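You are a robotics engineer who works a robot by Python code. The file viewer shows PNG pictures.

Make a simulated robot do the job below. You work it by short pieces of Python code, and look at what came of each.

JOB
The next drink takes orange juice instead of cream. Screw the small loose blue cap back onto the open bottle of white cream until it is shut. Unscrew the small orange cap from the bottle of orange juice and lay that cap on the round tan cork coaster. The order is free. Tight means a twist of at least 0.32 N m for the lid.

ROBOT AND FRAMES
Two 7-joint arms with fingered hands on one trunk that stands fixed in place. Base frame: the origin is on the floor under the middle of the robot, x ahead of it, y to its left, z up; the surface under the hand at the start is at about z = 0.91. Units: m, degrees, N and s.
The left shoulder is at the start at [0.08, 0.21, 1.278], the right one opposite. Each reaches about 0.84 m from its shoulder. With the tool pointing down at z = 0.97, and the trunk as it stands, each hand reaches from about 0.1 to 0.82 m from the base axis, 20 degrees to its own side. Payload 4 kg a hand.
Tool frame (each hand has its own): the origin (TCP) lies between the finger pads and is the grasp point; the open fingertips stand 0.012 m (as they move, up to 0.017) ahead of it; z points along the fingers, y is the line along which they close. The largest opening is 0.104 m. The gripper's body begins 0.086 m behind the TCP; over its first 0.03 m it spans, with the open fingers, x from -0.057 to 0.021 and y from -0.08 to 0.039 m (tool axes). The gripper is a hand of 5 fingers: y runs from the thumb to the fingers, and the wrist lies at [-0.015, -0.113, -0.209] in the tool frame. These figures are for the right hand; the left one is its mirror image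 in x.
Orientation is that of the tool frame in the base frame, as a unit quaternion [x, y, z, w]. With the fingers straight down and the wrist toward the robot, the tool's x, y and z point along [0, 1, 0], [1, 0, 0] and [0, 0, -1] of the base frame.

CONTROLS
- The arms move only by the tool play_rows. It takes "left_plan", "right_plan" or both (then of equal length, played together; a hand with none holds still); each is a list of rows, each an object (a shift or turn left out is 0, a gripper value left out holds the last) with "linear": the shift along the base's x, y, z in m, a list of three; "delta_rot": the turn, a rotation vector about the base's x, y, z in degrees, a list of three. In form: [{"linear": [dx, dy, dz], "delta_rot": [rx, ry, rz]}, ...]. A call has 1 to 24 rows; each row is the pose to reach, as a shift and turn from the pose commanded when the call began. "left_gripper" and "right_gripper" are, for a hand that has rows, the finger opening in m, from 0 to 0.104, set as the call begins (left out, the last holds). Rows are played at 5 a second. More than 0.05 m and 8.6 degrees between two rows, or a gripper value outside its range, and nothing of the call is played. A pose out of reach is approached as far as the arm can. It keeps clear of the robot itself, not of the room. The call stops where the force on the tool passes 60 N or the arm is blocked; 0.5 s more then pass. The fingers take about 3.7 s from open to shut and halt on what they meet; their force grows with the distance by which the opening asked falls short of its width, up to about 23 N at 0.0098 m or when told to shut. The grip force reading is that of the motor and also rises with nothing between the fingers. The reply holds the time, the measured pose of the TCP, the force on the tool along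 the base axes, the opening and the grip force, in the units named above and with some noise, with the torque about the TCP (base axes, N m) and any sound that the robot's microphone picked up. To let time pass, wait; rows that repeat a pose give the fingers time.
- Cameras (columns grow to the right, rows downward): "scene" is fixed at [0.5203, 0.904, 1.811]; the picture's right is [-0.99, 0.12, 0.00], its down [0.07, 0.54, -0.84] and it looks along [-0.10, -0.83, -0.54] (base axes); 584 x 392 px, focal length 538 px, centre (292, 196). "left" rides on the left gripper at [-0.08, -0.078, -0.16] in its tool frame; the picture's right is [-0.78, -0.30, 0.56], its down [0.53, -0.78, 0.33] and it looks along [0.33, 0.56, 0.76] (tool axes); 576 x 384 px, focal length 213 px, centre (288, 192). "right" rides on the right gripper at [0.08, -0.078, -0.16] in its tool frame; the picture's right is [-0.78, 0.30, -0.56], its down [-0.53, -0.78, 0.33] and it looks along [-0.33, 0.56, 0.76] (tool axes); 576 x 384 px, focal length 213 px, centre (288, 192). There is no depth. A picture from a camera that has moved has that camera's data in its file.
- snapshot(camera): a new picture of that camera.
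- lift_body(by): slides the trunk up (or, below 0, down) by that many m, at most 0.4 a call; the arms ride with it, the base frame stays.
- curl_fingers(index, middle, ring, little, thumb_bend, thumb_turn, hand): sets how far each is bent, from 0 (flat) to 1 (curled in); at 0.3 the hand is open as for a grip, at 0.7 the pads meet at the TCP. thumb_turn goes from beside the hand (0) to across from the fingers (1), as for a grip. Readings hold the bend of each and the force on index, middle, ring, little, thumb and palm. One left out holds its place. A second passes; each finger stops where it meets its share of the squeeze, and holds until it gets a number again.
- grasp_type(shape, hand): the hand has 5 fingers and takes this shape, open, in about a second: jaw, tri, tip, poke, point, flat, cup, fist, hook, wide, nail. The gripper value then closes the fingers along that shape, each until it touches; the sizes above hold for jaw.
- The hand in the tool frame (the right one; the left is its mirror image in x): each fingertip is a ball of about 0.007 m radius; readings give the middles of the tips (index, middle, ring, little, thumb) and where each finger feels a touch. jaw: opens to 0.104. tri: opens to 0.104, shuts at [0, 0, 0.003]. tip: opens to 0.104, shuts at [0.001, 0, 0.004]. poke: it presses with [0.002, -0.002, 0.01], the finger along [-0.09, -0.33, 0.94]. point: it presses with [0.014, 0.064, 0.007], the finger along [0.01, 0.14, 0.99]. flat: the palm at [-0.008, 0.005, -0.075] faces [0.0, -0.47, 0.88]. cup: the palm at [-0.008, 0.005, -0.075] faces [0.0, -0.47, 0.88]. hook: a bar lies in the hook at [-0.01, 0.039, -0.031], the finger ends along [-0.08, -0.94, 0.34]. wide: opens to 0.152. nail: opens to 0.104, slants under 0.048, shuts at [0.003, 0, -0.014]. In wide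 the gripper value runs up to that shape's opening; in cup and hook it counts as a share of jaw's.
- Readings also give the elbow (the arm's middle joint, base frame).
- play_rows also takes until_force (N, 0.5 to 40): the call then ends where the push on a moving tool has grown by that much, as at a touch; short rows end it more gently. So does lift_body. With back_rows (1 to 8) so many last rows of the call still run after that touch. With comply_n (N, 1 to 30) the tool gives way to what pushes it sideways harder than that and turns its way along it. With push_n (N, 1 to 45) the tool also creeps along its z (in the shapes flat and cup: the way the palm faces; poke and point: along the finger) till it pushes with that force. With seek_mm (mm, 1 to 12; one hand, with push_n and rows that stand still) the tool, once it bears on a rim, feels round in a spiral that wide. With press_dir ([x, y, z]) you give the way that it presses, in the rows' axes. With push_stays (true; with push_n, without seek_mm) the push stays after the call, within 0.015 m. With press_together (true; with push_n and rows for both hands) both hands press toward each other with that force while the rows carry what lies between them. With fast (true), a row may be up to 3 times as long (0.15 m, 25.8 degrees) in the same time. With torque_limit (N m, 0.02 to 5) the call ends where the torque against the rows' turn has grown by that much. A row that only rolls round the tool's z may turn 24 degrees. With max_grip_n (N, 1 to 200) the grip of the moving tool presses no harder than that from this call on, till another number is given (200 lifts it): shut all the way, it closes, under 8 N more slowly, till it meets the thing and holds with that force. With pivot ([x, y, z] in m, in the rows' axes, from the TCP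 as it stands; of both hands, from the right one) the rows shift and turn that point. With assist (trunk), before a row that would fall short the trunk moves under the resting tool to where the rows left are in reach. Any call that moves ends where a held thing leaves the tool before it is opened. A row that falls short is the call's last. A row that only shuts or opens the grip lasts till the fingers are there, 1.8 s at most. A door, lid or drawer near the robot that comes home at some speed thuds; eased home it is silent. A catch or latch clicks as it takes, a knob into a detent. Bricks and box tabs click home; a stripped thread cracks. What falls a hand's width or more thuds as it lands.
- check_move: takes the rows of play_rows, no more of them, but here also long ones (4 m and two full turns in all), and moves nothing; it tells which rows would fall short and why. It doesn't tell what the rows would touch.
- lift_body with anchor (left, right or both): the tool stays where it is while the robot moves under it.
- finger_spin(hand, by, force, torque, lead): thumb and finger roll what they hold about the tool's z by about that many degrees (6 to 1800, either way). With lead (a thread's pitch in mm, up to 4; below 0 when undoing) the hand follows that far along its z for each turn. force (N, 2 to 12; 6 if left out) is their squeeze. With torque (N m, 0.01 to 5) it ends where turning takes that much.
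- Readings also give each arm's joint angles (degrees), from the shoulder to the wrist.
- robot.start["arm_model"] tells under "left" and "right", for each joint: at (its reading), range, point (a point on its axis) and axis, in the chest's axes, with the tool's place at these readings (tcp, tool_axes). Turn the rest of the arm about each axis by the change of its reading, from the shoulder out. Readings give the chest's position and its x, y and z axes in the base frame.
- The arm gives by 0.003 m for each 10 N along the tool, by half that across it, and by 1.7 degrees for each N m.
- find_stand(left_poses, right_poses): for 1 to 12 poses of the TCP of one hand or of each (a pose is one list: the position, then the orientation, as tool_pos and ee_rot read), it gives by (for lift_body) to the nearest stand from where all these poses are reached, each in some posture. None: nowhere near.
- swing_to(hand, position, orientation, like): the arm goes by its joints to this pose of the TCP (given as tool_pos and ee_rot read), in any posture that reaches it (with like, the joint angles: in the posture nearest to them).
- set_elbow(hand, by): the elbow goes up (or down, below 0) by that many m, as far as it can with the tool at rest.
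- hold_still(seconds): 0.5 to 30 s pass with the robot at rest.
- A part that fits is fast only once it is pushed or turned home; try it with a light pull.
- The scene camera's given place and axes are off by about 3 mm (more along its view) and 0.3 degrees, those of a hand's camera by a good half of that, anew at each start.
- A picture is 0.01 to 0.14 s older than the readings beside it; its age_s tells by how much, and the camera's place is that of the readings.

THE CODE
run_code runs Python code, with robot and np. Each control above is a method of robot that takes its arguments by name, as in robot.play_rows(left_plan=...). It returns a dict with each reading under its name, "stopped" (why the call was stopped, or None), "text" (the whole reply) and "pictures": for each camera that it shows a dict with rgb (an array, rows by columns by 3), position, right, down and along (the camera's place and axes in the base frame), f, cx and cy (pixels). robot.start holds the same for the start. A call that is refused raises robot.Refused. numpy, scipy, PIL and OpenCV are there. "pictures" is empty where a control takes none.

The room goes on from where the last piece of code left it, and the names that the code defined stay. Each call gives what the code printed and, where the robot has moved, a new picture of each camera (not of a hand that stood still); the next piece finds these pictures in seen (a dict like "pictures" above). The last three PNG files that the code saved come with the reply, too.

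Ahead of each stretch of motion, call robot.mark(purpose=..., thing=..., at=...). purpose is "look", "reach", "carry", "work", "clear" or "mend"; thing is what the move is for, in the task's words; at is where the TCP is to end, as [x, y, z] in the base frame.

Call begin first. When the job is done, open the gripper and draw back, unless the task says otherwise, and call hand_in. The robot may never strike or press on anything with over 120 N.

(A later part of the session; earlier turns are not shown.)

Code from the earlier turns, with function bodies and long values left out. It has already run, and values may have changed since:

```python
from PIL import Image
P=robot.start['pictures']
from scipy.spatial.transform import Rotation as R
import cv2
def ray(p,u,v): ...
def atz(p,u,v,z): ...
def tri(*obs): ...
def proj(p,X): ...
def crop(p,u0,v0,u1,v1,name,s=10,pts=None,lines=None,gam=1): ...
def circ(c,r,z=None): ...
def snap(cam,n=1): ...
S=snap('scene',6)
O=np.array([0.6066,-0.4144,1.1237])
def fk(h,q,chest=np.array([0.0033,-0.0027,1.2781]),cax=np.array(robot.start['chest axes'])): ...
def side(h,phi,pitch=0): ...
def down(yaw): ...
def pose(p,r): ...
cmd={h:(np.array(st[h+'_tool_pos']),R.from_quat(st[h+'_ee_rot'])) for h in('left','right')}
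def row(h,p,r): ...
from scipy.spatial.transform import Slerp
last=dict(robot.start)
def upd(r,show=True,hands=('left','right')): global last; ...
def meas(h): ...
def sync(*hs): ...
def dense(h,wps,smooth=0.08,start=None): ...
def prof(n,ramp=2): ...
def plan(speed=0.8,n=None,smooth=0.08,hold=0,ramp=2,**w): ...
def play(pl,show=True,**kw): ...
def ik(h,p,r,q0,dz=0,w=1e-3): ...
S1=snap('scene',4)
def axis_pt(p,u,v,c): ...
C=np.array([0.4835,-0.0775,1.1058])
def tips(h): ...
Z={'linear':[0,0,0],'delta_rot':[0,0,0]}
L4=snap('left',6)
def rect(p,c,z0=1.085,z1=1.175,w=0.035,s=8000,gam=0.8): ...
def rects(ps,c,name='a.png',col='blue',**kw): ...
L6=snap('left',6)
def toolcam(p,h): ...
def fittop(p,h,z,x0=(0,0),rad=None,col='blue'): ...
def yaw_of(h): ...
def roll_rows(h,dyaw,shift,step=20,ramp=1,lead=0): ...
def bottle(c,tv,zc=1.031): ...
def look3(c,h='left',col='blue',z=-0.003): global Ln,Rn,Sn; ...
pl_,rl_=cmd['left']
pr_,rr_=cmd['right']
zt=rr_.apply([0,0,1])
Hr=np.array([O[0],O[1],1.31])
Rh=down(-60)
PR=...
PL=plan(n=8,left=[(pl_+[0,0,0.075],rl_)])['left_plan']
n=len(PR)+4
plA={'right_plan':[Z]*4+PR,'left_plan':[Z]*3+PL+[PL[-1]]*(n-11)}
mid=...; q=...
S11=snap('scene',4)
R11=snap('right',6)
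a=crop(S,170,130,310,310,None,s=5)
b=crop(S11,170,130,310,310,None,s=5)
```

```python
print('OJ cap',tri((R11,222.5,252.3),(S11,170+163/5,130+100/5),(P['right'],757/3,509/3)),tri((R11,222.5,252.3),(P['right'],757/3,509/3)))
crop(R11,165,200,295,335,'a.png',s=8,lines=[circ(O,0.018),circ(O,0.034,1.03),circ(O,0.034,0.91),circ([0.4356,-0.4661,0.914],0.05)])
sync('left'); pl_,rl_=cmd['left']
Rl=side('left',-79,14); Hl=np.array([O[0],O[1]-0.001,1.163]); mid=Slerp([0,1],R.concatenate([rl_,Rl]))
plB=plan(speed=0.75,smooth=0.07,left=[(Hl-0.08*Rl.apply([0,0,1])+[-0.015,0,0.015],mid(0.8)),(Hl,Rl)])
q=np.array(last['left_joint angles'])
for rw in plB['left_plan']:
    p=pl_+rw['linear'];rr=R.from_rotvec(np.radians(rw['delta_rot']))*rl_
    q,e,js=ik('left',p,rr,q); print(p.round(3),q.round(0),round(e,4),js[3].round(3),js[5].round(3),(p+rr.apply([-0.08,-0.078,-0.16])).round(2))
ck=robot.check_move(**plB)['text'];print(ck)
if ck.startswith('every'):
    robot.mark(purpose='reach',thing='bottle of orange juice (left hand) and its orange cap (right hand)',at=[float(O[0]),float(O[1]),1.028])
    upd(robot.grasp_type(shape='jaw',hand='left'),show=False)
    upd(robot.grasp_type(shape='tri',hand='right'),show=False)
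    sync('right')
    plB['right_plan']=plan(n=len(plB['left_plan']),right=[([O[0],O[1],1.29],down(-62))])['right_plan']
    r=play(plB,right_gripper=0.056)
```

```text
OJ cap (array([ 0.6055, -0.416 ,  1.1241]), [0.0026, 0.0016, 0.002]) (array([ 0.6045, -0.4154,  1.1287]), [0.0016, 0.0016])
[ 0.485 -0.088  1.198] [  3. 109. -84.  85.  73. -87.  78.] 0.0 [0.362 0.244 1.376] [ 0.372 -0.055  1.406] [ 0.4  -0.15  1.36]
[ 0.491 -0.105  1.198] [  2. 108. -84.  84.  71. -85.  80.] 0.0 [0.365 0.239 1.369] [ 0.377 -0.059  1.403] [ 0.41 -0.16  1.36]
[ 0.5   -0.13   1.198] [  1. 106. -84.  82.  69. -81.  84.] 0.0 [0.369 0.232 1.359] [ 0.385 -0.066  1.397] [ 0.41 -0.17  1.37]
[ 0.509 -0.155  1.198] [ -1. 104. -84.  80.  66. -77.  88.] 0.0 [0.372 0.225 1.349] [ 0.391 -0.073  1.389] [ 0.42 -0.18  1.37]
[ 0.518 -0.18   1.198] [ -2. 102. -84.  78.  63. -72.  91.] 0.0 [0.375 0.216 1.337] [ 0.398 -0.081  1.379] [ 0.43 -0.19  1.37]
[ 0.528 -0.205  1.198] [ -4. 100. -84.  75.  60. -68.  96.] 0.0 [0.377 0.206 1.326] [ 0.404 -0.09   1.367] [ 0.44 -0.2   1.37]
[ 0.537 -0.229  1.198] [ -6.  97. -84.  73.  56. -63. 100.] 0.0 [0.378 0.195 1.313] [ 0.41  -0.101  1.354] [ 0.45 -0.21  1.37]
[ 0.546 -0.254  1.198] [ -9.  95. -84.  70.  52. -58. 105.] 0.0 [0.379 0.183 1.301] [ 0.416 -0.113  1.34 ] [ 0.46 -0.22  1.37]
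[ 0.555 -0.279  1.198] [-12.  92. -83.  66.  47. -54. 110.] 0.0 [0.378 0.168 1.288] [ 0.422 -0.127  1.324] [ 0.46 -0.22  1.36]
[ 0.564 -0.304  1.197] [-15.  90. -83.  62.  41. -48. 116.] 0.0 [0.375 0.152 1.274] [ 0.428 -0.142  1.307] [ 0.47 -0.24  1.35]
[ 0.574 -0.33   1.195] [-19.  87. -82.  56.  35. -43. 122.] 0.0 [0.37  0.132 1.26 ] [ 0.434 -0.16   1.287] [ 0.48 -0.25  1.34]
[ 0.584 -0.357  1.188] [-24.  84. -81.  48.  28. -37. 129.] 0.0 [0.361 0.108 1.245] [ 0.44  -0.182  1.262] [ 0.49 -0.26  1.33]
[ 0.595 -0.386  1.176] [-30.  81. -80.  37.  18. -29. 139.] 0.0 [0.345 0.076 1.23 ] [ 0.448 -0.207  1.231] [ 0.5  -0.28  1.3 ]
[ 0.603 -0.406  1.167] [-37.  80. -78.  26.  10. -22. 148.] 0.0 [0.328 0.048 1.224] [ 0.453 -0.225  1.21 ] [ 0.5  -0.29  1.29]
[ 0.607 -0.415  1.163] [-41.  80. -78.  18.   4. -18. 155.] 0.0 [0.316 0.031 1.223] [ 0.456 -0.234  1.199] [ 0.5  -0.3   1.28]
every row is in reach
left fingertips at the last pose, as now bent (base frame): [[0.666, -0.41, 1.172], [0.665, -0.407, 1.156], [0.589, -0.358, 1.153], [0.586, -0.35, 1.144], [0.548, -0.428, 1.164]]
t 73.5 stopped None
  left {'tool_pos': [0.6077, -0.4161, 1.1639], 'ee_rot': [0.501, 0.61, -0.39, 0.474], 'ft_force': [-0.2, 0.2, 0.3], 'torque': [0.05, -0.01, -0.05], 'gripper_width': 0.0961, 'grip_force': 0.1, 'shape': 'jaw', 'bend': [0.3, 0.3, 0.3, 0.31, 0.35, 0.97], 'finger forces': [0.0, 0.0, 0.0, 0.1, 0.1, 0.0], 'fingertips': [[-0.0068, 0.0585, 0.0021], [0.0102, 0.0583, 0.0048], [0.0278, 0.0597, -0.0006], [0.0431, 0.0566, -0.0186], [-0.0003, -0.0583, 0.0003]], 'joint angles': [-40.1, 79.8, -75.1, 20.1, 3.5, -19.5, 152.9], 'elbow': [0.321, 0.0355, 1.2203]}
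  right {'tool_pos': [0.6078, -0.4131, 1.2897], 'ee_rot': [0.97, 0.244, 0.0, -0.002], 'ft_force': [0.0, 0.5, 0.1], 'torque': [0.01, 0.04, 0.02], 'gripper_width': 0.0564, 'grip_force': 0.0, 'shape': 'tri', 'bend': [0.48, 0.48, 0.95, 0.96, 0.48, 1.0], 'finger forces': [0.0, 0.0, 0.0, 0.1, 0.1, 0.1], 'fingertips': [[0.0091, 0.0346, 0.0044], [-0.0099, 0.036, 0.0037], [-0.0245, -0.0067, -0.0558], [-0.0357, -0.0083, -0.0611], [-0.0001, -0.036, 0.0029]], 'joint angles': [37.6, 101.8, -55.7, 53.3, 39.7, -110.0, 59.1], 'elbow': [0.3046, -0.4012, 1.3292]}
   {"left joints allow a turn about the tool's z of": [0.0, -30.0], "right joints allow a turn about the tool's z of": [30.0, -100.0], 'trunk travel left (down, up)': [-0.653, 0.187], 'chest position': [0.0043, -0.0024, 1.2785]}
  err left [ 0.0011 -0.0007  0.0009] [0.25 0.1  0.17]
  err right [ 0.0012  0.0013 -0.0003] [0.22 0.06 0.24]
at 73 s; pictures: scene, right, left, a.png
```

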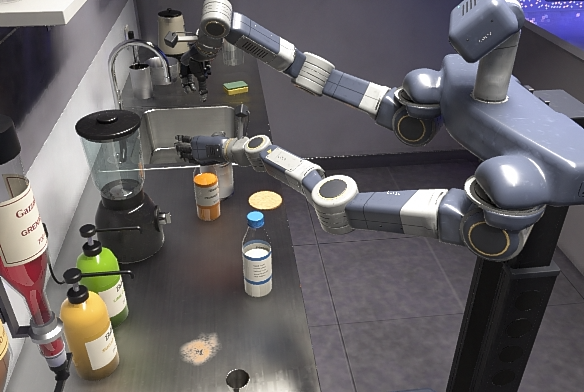

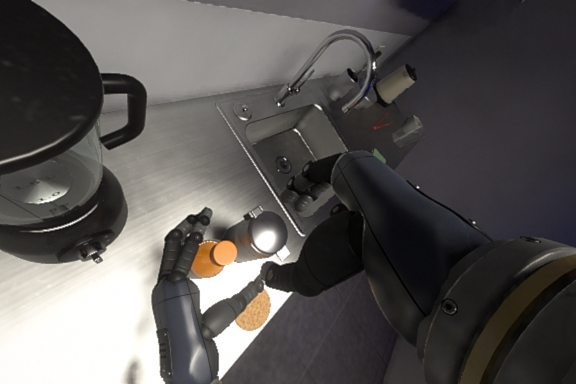

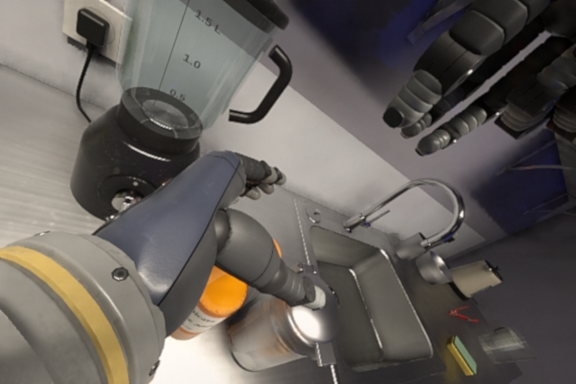

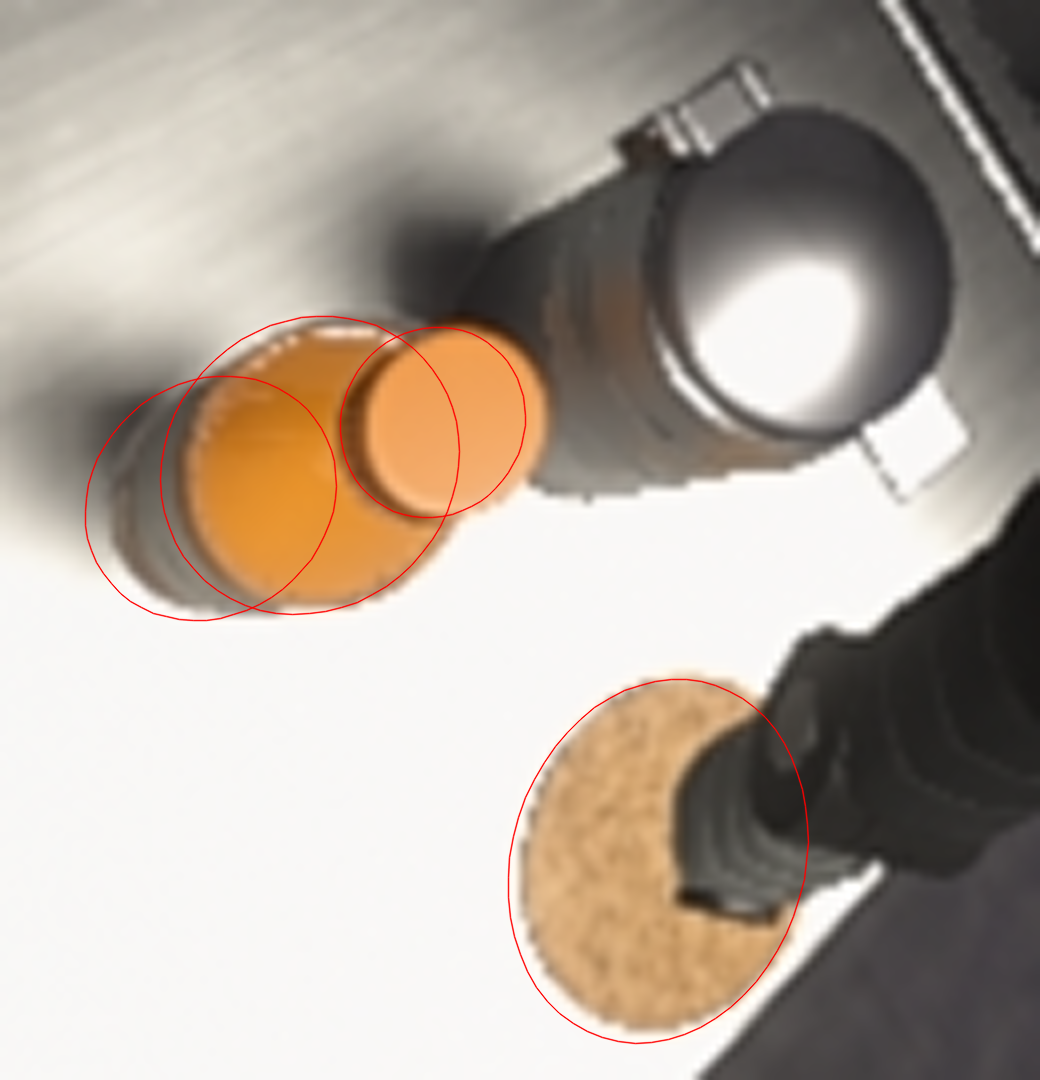

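```python
S12=snap('scene',4);R12=snap('right',6);L12=snap('left',6)
O2=np.array([0.606,-0.417,1.126])
tl=tips('left')
ls=[circ(O2,0.018),circ(O2,0.033,1.03),circ(O2,0.033,0.91)]+[np.array([t,t-[0,0,0.135]]) for t in tl]
crop(R12,130,185,300,384,'a.png',s=6,lines=ls,pts=tl,gam=0.7)
crop(L12,140,140,360,384,'b.png',s=5,lines=ls,pts=tl,gam=0.8)
_,_,js=fk('left',last['left_joint angles'],np.array(last['chest position']),np.array(last['chest axes']))
print(js.round(3))
Cn=np.array([0.485,-0.079])
a,b=js[4][:2],js[5][:2]; d=(b-a)/np.linalg.norm(b-a); v=Cn-a; print('cream to forearm axis',abs(d[0]*v[1]-d[1]*v[0]),v@d,np.linalg.norm(b-a))
crop(S12,160,100,420,310,'c.png',s=5,lines=[js[[1,2,3,4,5,6]]],pts=tl)
```

```text
[[ 0.081  0.209  1.349]
 [ 0.081  0.209  1.279]
 [ 0.149  0.152  1.263]
 [ 0.319  0.034  1.22 ]
 [ 0.351 -0.058  1.219]
 [ 0.454 -0.233  1.202]
 [ 0.506 -0.279  1.189]]
cream to forearm axis 0.10506332529250277 0.0860158266017849 0.20336945768012996
at 76 s; pictures: a.png, b.png, c.png
```

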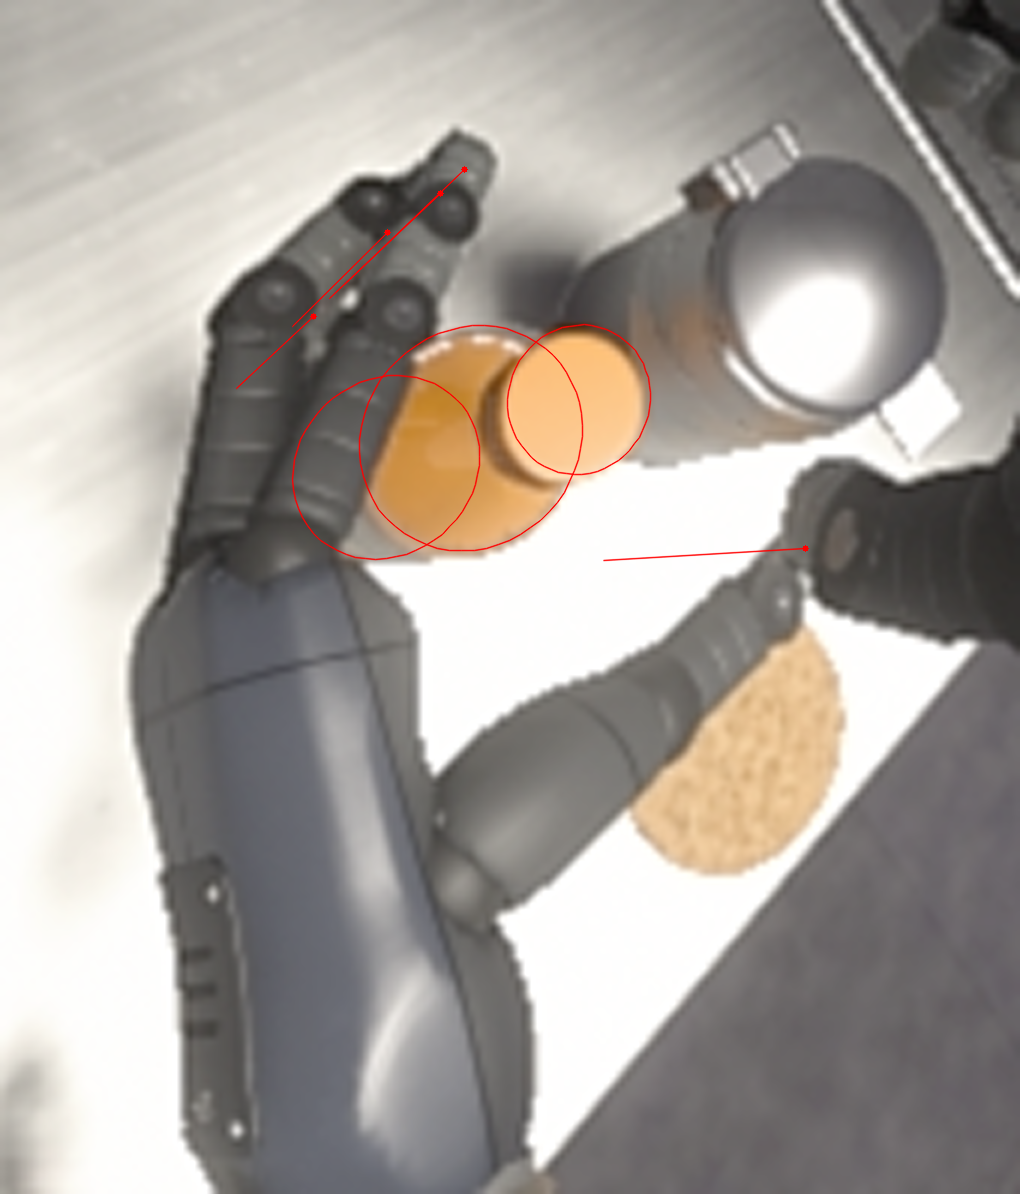

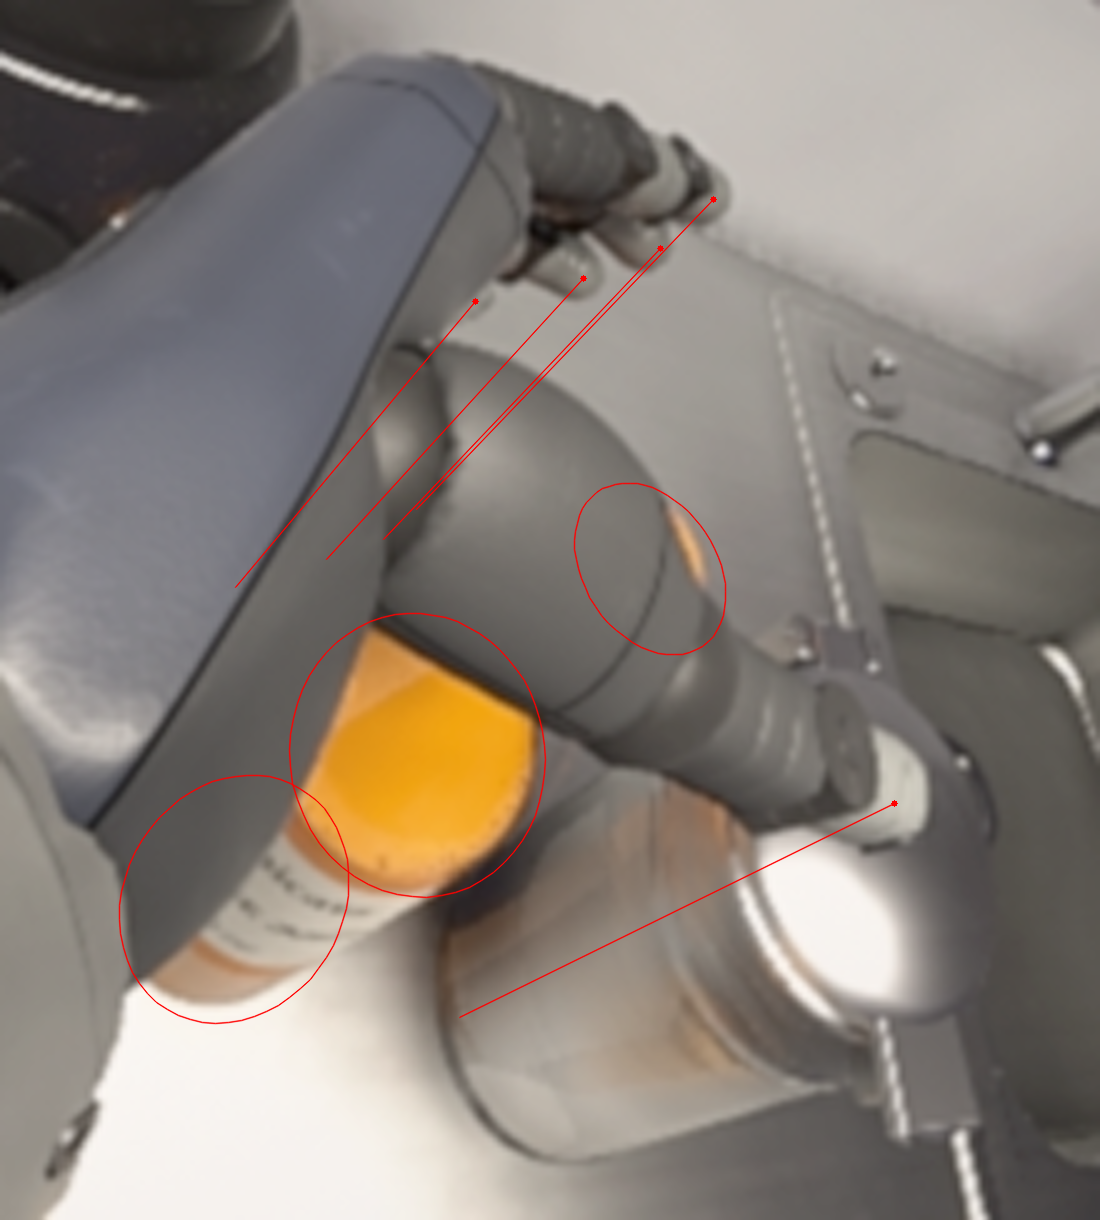

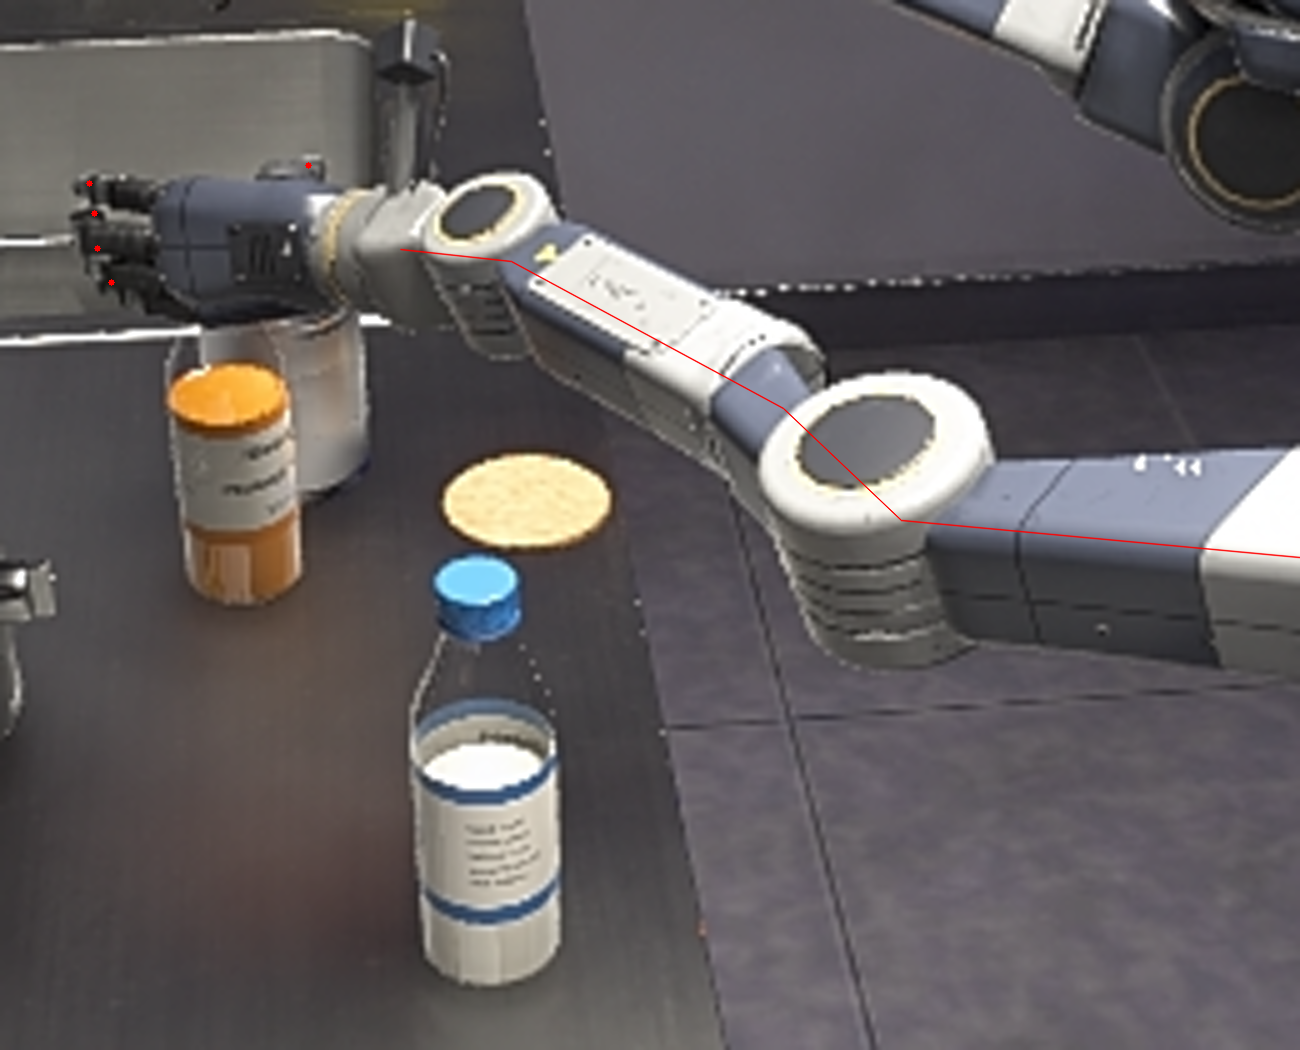

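```python
r=upd(robot.lift_body(by=-0.135)); sync('left','right')
S13=snap('scene',4);R13=snap('right',6);L13=snap('left',6)
O2=np.array([0.6065,-0.416,1.126])
tl=list(tips('left'))+list(tips('right'))
ls=[circ(O2,0.018),circ(O2,0.033,1.03),circ(O2,0.033,0.91)]
rects([L13,R13,S13],O2,col='orange')
crop(R13,150,150,370,340,'b.png',s=6,lines=ls,pts=tl,gam=0.7)
crop(L13,200,90,460,330,'c.png',s=5,lines=ls,pts=tl,gam=0.8)
```

```text
t 79.8 stopped None
  left {'tool_pos': [0.6079, -0.4163, 1.0297], 'ee_rot': [0.501, 0.61, -0.389, 0.474], 'ft_force': [-0.7, 0.2, -0.3], 'torque': [0.02, -0.01, -0.03], 'gripper_width': 0.0961, 'grip_force': 0.0, 'shape': 'jaw', 'bend': [0.3, 0.3, 0.3, 0.31, 0.35, 0.97], 'finger forces': [0.0, 0.0, 0.1, 0.1, 0.0, 0.0], 'fingertips': [[-0.0068, 0.0585, 0.0021], [0.0102, 0.0583, 0.0048], [0.0278, 0.0597, -0.0006], [0.0431, 0.0566, -0.0186], [-0.0003, -0.0583, 0.0003]], 'joint angles': [-40.1, 80.1, -76.3, 20.0, 4.2, -19.6, 153.5], 'elbow': [0.3164, 0.0351, 1.0861]}
  right {'tool_pos': [0.6076, -0.4139, 1.1548], 'ee_rot': [0.97, 0.244, 0.0, -0.001], 'ft_force': [0.7, 1.0, -0.3], 'torque': [-0.01, 0.01, -0.03], 'gripper_width': 0.0564, 'grip_force': 0.1, 'shape': 'tri', 'bend': [0.48, 0.48, 0.95, 0.96, 0.48, 1.0], 'finger forces': [0.1, 0.1, 0.1, 0.0, 0.0, 0.1], 'fingertips': [[0.0091, 0.0346, 0.0044], [-0.0099, 0.036, 0.0037], [-0.0245, -0.0067, -0.0558], [-0.0357, -0.0083, -0.0611], [-0.0001, -0.036, 0.0029]], 'joint angles': [37.6, 101.7, -55.6, 53.2, 39.6, -109.8, 59.0], 'elbow': [0.3062, -0.4026, 1.1963]}
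   {'trunk travel left (down, up)': [-0.518, 0.322], 'chest position': [0.0033, -0.0018, 1.1449]}
e [-0.762 -0.647  0.   ]
[(1.125, -2.4, 34.4), (1.123, -2.9, 36.1), (1.121, -2.9, 36.4), (1.119, -2.9, 36.4), (1.117, -2.9, 36.4), (1.115, -3.0, 36.5), (1.113, -2.9, 36.5), (1.111, -2.9, 36.5), (1.109, -2.9, 36.3), (1.107, -2.6, 34.3), (1.105, -2.7, 36.1), (1.103, -2.6, 35.6), (1.101, -2.4, 30.5)]
e [-0.951  0.308  0.   ]
[(1.161, -6.5, 48.8), (1.141, 1.9, 30.9), (1.139, 1.8, 31.9), (1.137, 1.8, 33.0), (1.135, 1.7, 34.1), (1.133, 1.6, 34.6), (1.131, 1.6, 35.1), (1.129, 1.6, 35.6), (1.127, 1.4, 36.0), (1.125, 1.3, 36.0), (1.123, 1.3, 36.0), (1.121, 1.3, 36.4), (1.119, 1.3, 36.5), (1.117, 1.1, 36.5), (1.115, 1.1, 36.5), (1.113, 1.1, 36.6), (1.111, 1.1, 36.6), (1.109, 1.0, 36.5), (1.107, 1.1, 35.9), (1.105, 1.0, 35.5), (1.103, 0.8, 35.5), (1.101, 0.9, 35.0), (1.099, 1.0, 34.5), (1.097, 1.0, 34.0), (1.095, 0.9, 33.9), (1.093, 0.8, 33.6), (1.091, 0.6, 34.1), (1.089, 0.1, 35.0), (1.087, -0.2, 36.6)]
e [-0.998 -0.065  0.   ]
[(1.125, 1.5, 36.3), (1.123, 1.6, 36.6), (1.121, 1.6, 38.0), (1.119, -0.4, 43.8), (1.117, -0.7, 44.9), (1.115, -1.1, 45.1), (1.113, -1.4, 45.0), (1.111, -1.6, 44.8), (1.109, -1.6, 44.3), (1.107, -1.4, 44.4), (1.105, -1.0, 44.8), (1.103, 0.0, 46.0), (1.101, 0.9, 46.9), (1.099, 3.3, 50.9), (1.097, 4.1, 51.6), (1.095, 4.1, 50.9), (1.093, 4.1, 49.3), (1.091, 6.4, 51.1)]
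at 80 s; pictures: scene, right, left, a.png, b.png, c.png
```

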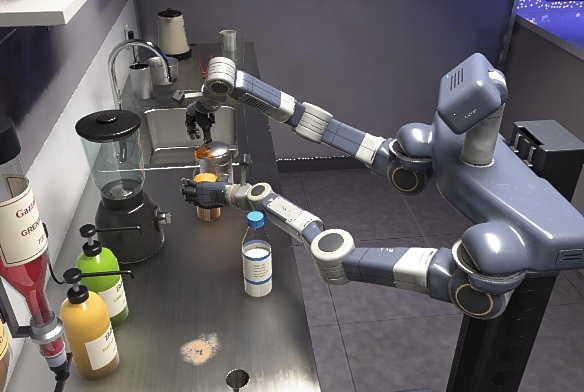

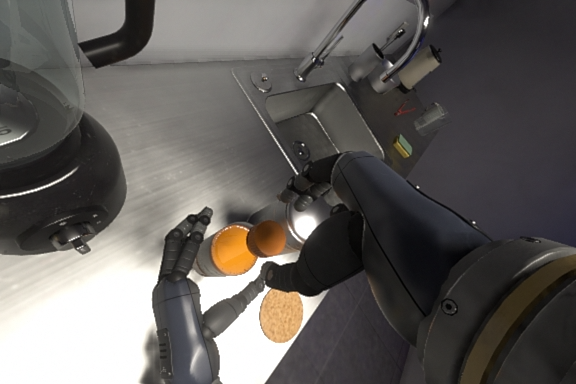

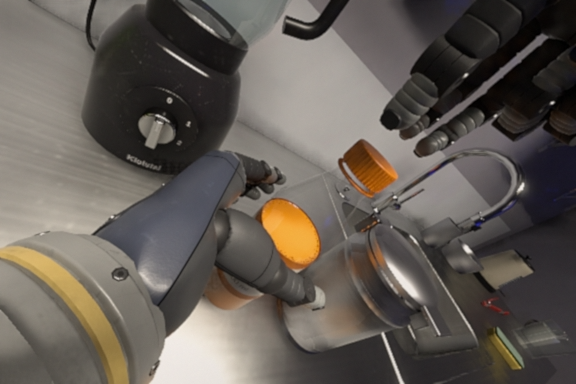

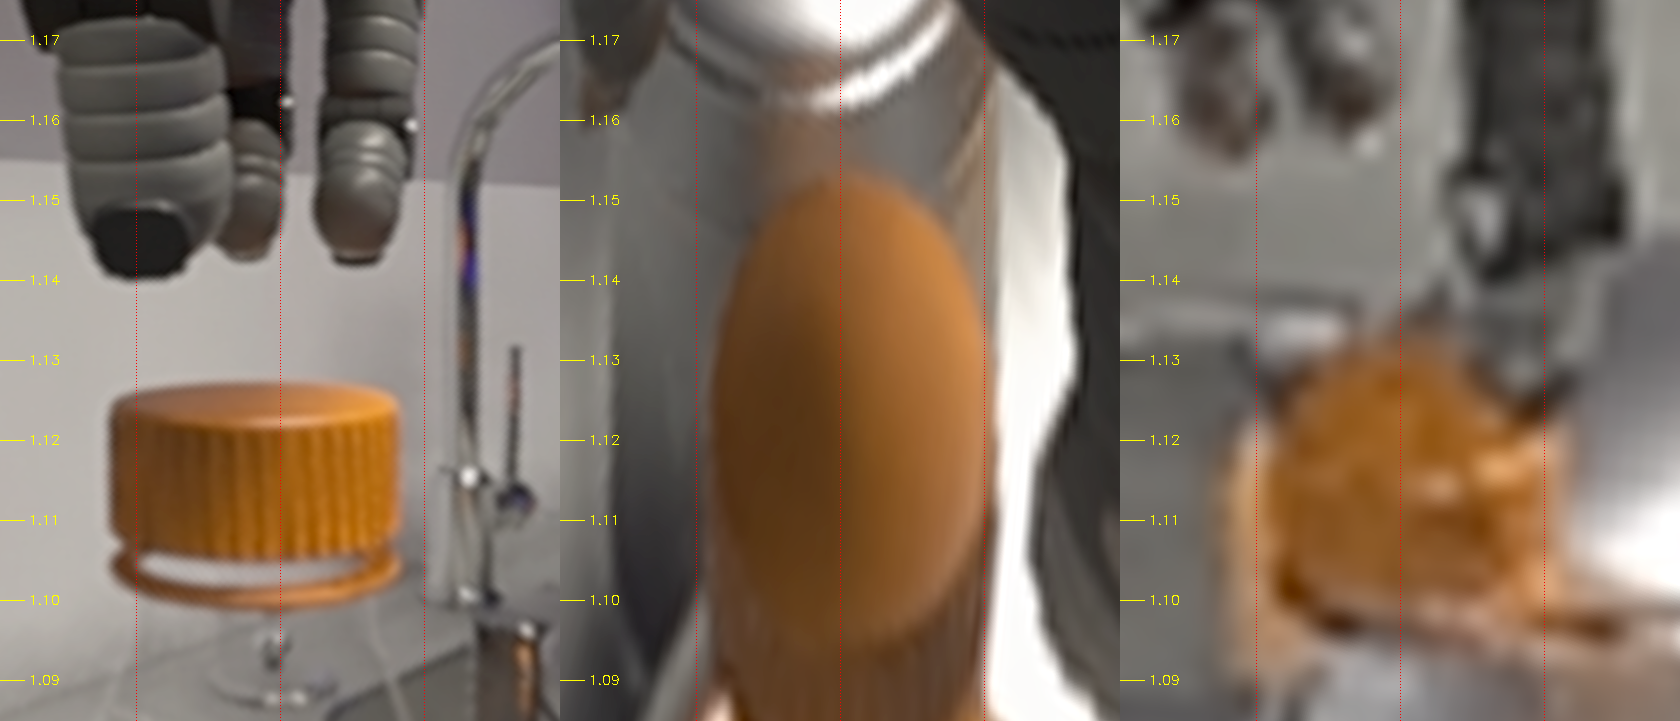

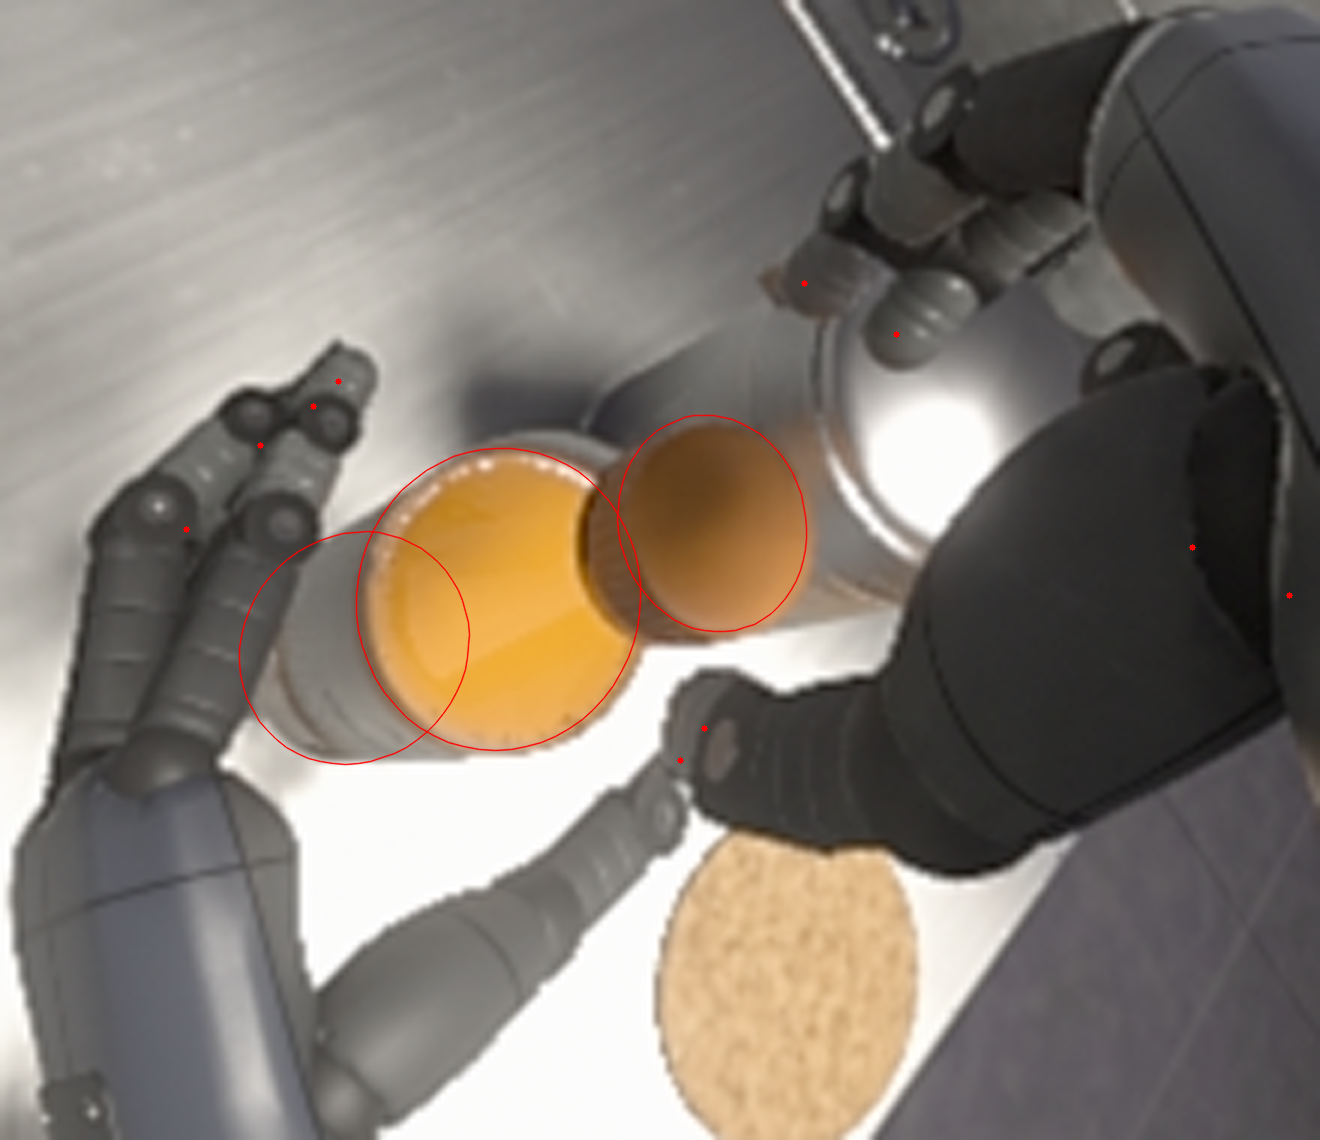

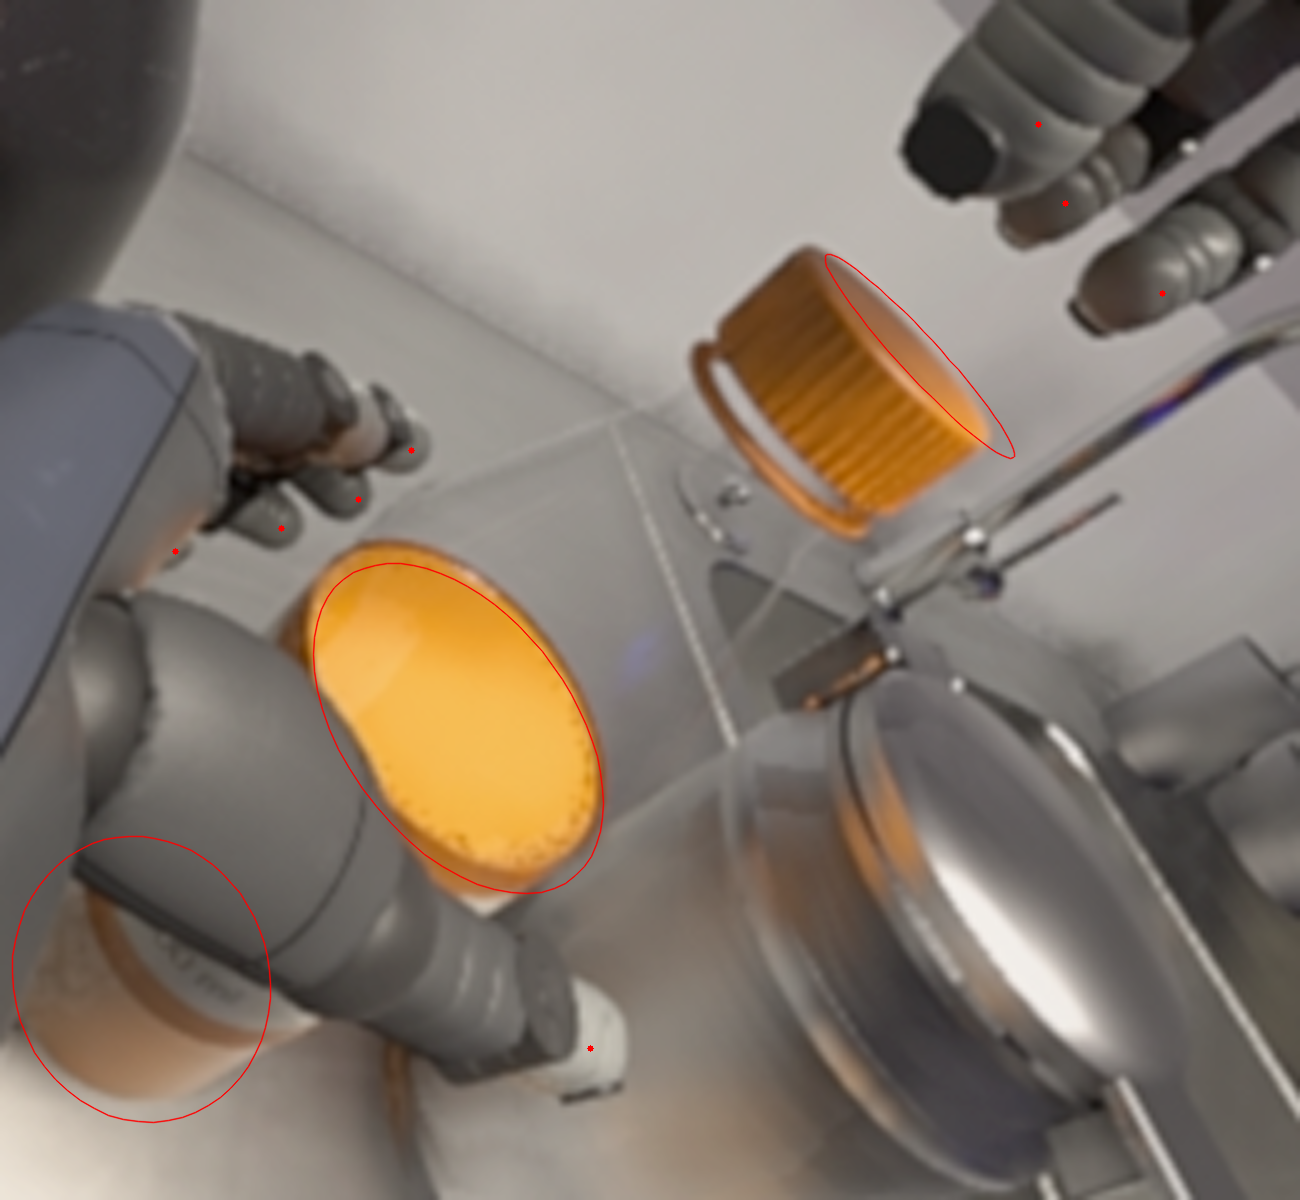

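```python
f=fittop(R13,'right',0.030,(0,0),col='orange'); print(f)
pl=plan(n=7,hold=2,right=[([0.6052,-0.4142,1.1238],down(-62))]); pl['left_plan']=[Z]*9
r=play(pl,left_gripper=0.0,right_gripper=0.047,max_grip_n=22)
def look4():
    global Rn,Ln,Sn
    Rn=snap('right',6);Ln=snap('left',6);Sn=snap('scene',4)
    ims=[]
    im,a,z,e=rect(Ln,O2,w=0.06,z0=1.085,z1=1.165)
    for x in(-0.021,-0.003,0.015): im[::3,np.argmin(abs(a-x))]=(255,0,0)
    for zz in np.arange(1.09,1.165,0.01):
        i=int(np.argmin(abs(z-zz))); im[i,:25]=(255,255,0); cv2.putText(im,f'{zz:.2f}',(28,i+4),0,0.45,(255,255,0))
    f=fittop(Rn,'right',-0.002,(0,0),col='orange'); print('cap in tool',f,'yaw',yaw_of('right'))
    t=toolcam(Rn,'right'); b=crop(t,216,150,356,310,None,s=4,lines=[circ([f[0][0]/1000,f[0][1]/1000,-0.002],f[0][2]/1000)],pts=last['right_fingertips'],gam=0.7)
    Image.fromarray(np.hstack([im[:640],b[:len(im[:640])]])).save('a.png')
look4()
```

```text
(array([-4.34,  3.12, 17.97]), np.float64(-25.6))
t 84.9 stopped None
  left {'tool_pos': [0.6073, -0.4154, 1.0284], 'ee_rot': [0.502, 0.61, -0.389, 0.474], 'ft_force': [0.0, -0.2, 0.0], 'mean force': [0.98, 0.24, 0.28], 'torque': [0.01, -0.08, 0.02], 'gripper_width': 0.0567, 'grip_force': 22.2, 'shape': 'jaw', 'bend': [0.5, 0.5, 0.49, 0.55, 0.47, 1.0], 'finger forces': [11.7, 7.4, 2.6, 0.1, 21.2, 0.0], 'fingertips': [[-0.0069, 0.0327, 0.004], [0.0111, 0.0338, 0.0032], [0.0277, 0.0335, 0.001], [0.0427, 0.028, -0.0123], [-0.0006, -0.0397, 0.003]], 'touch': [[-0.0066, 0.0291, 0.0034], [0.0106, 0.0296, 0.0041], [0.0277, 0.029, 0.0004], None, [-0.0003, -0.0351, 0.0035]], 'joint angles': [-39.9, 80.0, -76.4, 20.6, 3.9, -19.9, 153.6], 'elbow': [0.3193, 0.0349, 1.0852]}
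  right {'tool_pos': [0.6042, -0.4137, 1.1235], 'ee_rot': [0.971, 0.24, -0.002, 0.001], 'ft_force': [-0.2, -0.2, 0.8], 'mean force': [-0.2, 0.17, 0.04], 'torque': [-0.01, -0.01, 0.0], 'gripper_width': 0.0468, 'grip_force': 0.0, 'shape': 'tri', 'bend': [0.52, 0.52, 0.95, 0.96, 0.51, 1.0], 'finger forces': [0.1, 0.0, 0.0, 0.0, 0.0, 0.0], 'fingertips': [[0.009, 0.0304, 0.0036], [-0.0091, 0.0313, 0.0025], [-0.0247, -0.0073, -0.0562], [-0.0358, -0.0079, -0.0615], [0.0001, -0.0308, 0.0033]], 'joint angles': [39.3, 97.2, -56.2, 58.6, 38.1, -109.8, 61.9], 'elbow': [0.2997, -0.4115, 1.1711]}
   {"left joints allow a turn about the tool's z of": [0.0, -30.0], "right joints allow a turn about the tool's z of": [50.0, -120.0], 'trunk travel left (down, up)': [-0.518, 0.322], 'chest position': [0.0041, -0.0025, 1.1443]}
  err right [-0.001   0.0005 -0.0003] [-0.17  0.19 -0.23]
  err left [-0.0006  0.0009 -0.0013] [ 0.05 -0.04 -0.07]
cap in tool (array([-1.46,  2.55, 18.1 ]), np.float64(-6.4)) yaw -61.999999999999986
at 85 s; pictures: scene, right, left, a.png
```

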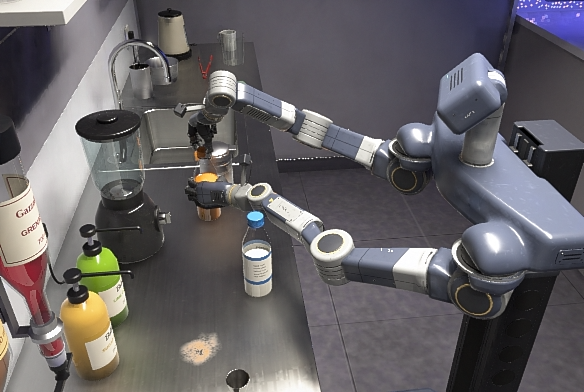

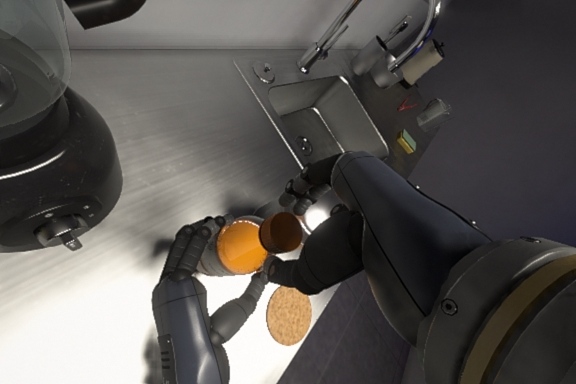

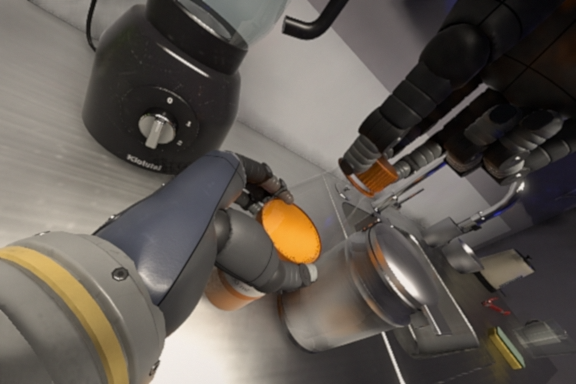

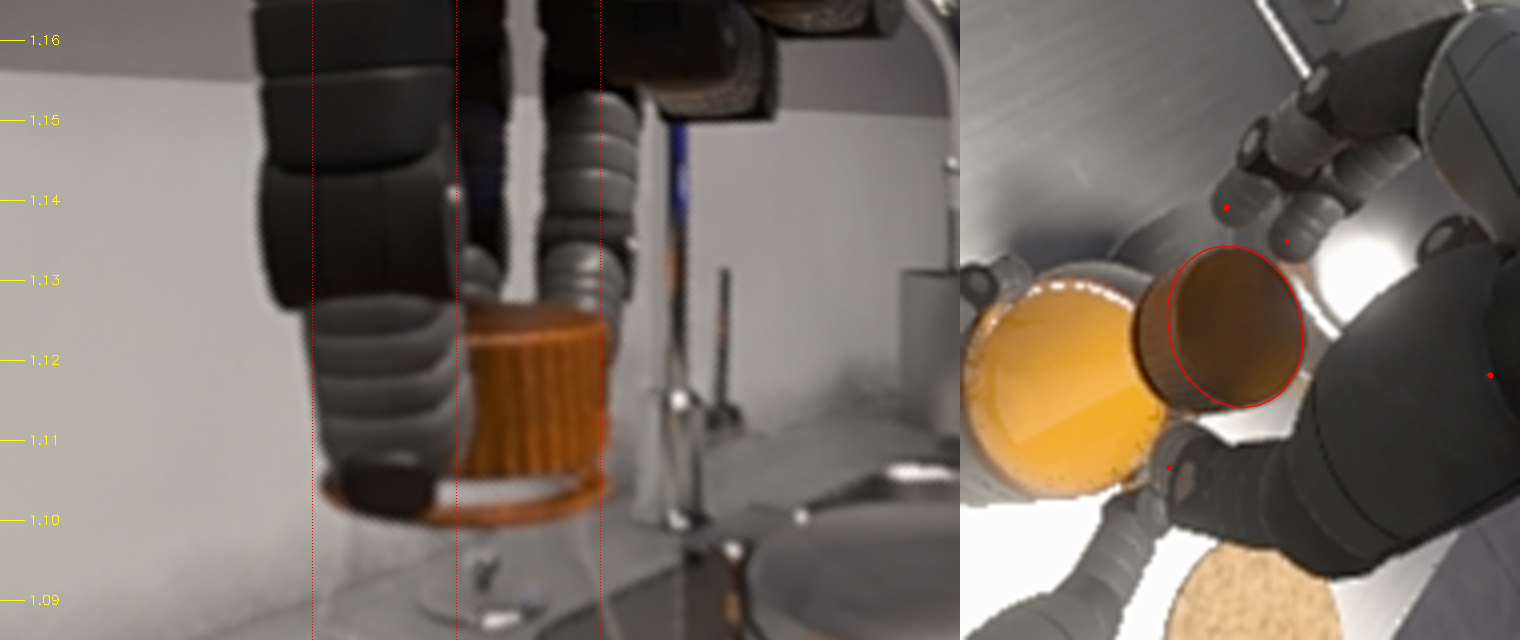

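```python
sync('right')
def stroke(h,angs,shift):
    return {h+'_plan':[{'linear':[float(v*a/angs[-1]) for v in shift],'delta_rot':[0,0,float(a)]} for a in angs]}
pl=stroke('right',np.cumsum([3,5,6,6,6,7,8,10,12,14,14,13,8,4]),[0,0,0.001])
ck=robot.check_move(**pl)['text'];print(ck)
if ck.startswith('every'):
    robot.mark(purpose='work',thing='unscrew the orange cap from the bottle of orange juice',at=[0.6042,-0.4137,1.128])
    r=play({'right_plan':[Z]},right_gripper=0.0,max_grip_n=22)
    if last['right_grip_force']>12 and min(last['right_finger forces'][:2])>2:
        r=play(pl,torque_limit=0.75)
    look4()
```

```text
every row is in reach
right fingertips at the last pose, as now bent (base frame): [[0.614, -0.385, 1.12], [0.63, -0.395, 1.121], [0.62, -0.435, 1.18], [0.628, -0.442, 1.186], [0.586, -0.439, 1.121]]
t 86.8 stopped None
  left {'tool_pos': [0.6075, -0.4154, 1.0285], 'ee_rot': [0.501, 0.61, -0.389, 0.474], 'ft_force': [1.2, -0.8, -0.7], 'mean force': [0.57, -0.2, -0.14], 'torque': [-0.02, -0.05, 0.04], 'gripper_width': 0.0564, 'grip_force': 21.9, 'shape': 'jaw', 'bend': [0.5, 0.5, 0.5, 0.55, 0.47, 1.0], 'finger forces': [11.6, 7.3, 3.2, 0.1, 21.7, 0.0], 'fingertips': [[-0.0069, 0.0327, 0.004], [0.0118, 0.0332, 0.0044], [0.0268, 0.0344, -0.0003], [0.0427, 0.028, -0.0123], [-0.0006, -0.0397, 0.003]], 'touch': [[-0.0061, 0.0292, 0.0037], [0.0116, 0.0284, 0.0036], [0.0276, 0.0289, 0.0002], None, [-0.0012, -0.0347, 0.0045]], 'joint angles': [-39.9, 80.0, -76.3, 20.6, 3.9, -19.9, 153.7], 'elbow': [0.3193, 0.0349, 1.0852]}
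  right {'tool_pos': [0.6041, -0.4135, 1.1233], 'ee_rot': [0.971, 0.24, -0.002, 0.001], 'ft_force': [-1.3, 0.6, -0.2], 'mean force': [-0.49, -0.17, 0.14], 'torque': [-0.01, 0.03, -0.03], 'gripper_width': 0.0249, 'grip_force': 18.3, 'shape': 'tri', 'bend': [0.6, 0.6, 1.0, 1.0, 0.59, 1.0], 'finger forces': [10.0, 8.8, 0.0, 0.0, 18.0, 0.1], 'fingertips': [[0.0094, 0.0191, 0.0037], [-0.0089, 0.0196, 0.0046], [-0.0253, -0.0069, -0.0616], [-0.0359, -0.0062, -0.0683], [0.0005, -0.0232, 0.0035]], 'touch': [[0.0073, 0.0161, 0.004], [-0.006, 0.0159, 0.0036], None, None, [-0.0004, -0.0174, 0.0033]], 'joint angles': [39.3, 97.1, -56.2, 58.6, 38.1, -109.9, 62.0], 'elbow': [0.2997, -0.4115, 1.1711]}
   {"right joints allow a turn about the tool's z of": [50.0, -120.0], 'trunk travel left (down, up)': [-0.518, 0.322], 'chest position': [0.0042, -0.0026, 1.1443]}
  err right [-0.0001  0.0002 -0.0002] [0. 0. 0.]
t 90.6 stopped None
  left {'tool_pos': [0.6075, -0.4156, 1.0288], 'ee_rot': [0.501, 0.611, -0.39, 0.473], 'ft_force': [2.1, -1.7, -0.6], 'torque': [0.0, 0.03, 0.02], 'gripper_width': 0.0544, 'grip_force': 21.5, 'shape': 'jaw', 'bend': [0.5, 0.5, 0.5, 0.55, 0.47, 1.0], 'finger forces': [12.1, 7.2, 3.2, 0.1, 21.0, 0.0], 'fingertips': [[-0.006, 0.0323, 0.0032], [0.0118, 0.0332, 0.0044], [0.0284, 0.0343, -0.0008], [0.0427, 0.028, -0.0123], [-0.0006, -0.0397, 0.003]], 'touch': [[-0.0056, 0.0284, 0.0047], [0.0109, 0.0286, 0.0047], [0.0272, 0.0287, 0.0007], None, [-0.0006, -0.0355, 0.004]], 'joint angles': [-40.0, 80.1, -76.3, 20.4, 4.5, -19.9, 153.1], 'elbow': [0.3193, 0.0349, 1.0852]}
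  right {'tool_pos': [0.6046, -0.4145, 1.124], 'ee_rot': [0.312, 0.95, 0.004, -0.002], 'ft_force': [-1.7, 1.5, -0.5], 'torque': [0.01, 0.0, -0.03], 'gripper_width': 0.0237, 'grip_force': 22.2, 'shape': 'tri', 'bend': [0.6, 0.6, 1.0, 1.0, 0.59, 1.0], 'finger forces': [12.6, 11.2, 0.0, 0.0, 21.7, 0.0], 'fingertips': [[0.0094, 0.0191, 0.0037], [-0.0077, 0.0195, 0.0044], [-0.0251, -0.0044, -0.0662], [-0.0372, -0.006, -0.0711], [-0.0013, -0.0222, 0.0041]], 'touch': [[0.0072, 0.0166, 0.0044], [-0.0059, 0.0158, 0.004], None, None, [-0.0007, -0.0167, 0.0028]], 'joint angles': [38.5, 102.6, -37.8, 16.5, 79.8, -104.9, -67.3], 'elbow': [0.3036, -0.4037, 1.1947]}
   {"right joints allow a turn about the tool's z of": [170.0, 0.0], 'trunk travel left (down, up)': [-0.518, 0.322], 'chest position': [0.0032, -0.0027, 1.1426]}
  err right [ 0.0004 -0.0008 -0.0005] [ 0.61  0.31 -0.13]
cap in tool (array([-2.36,  4.13, 17.83]), np.float64(-57.0)) yaw 53.766958732894814
at 91 s; pictures: scene, right, a.png
```

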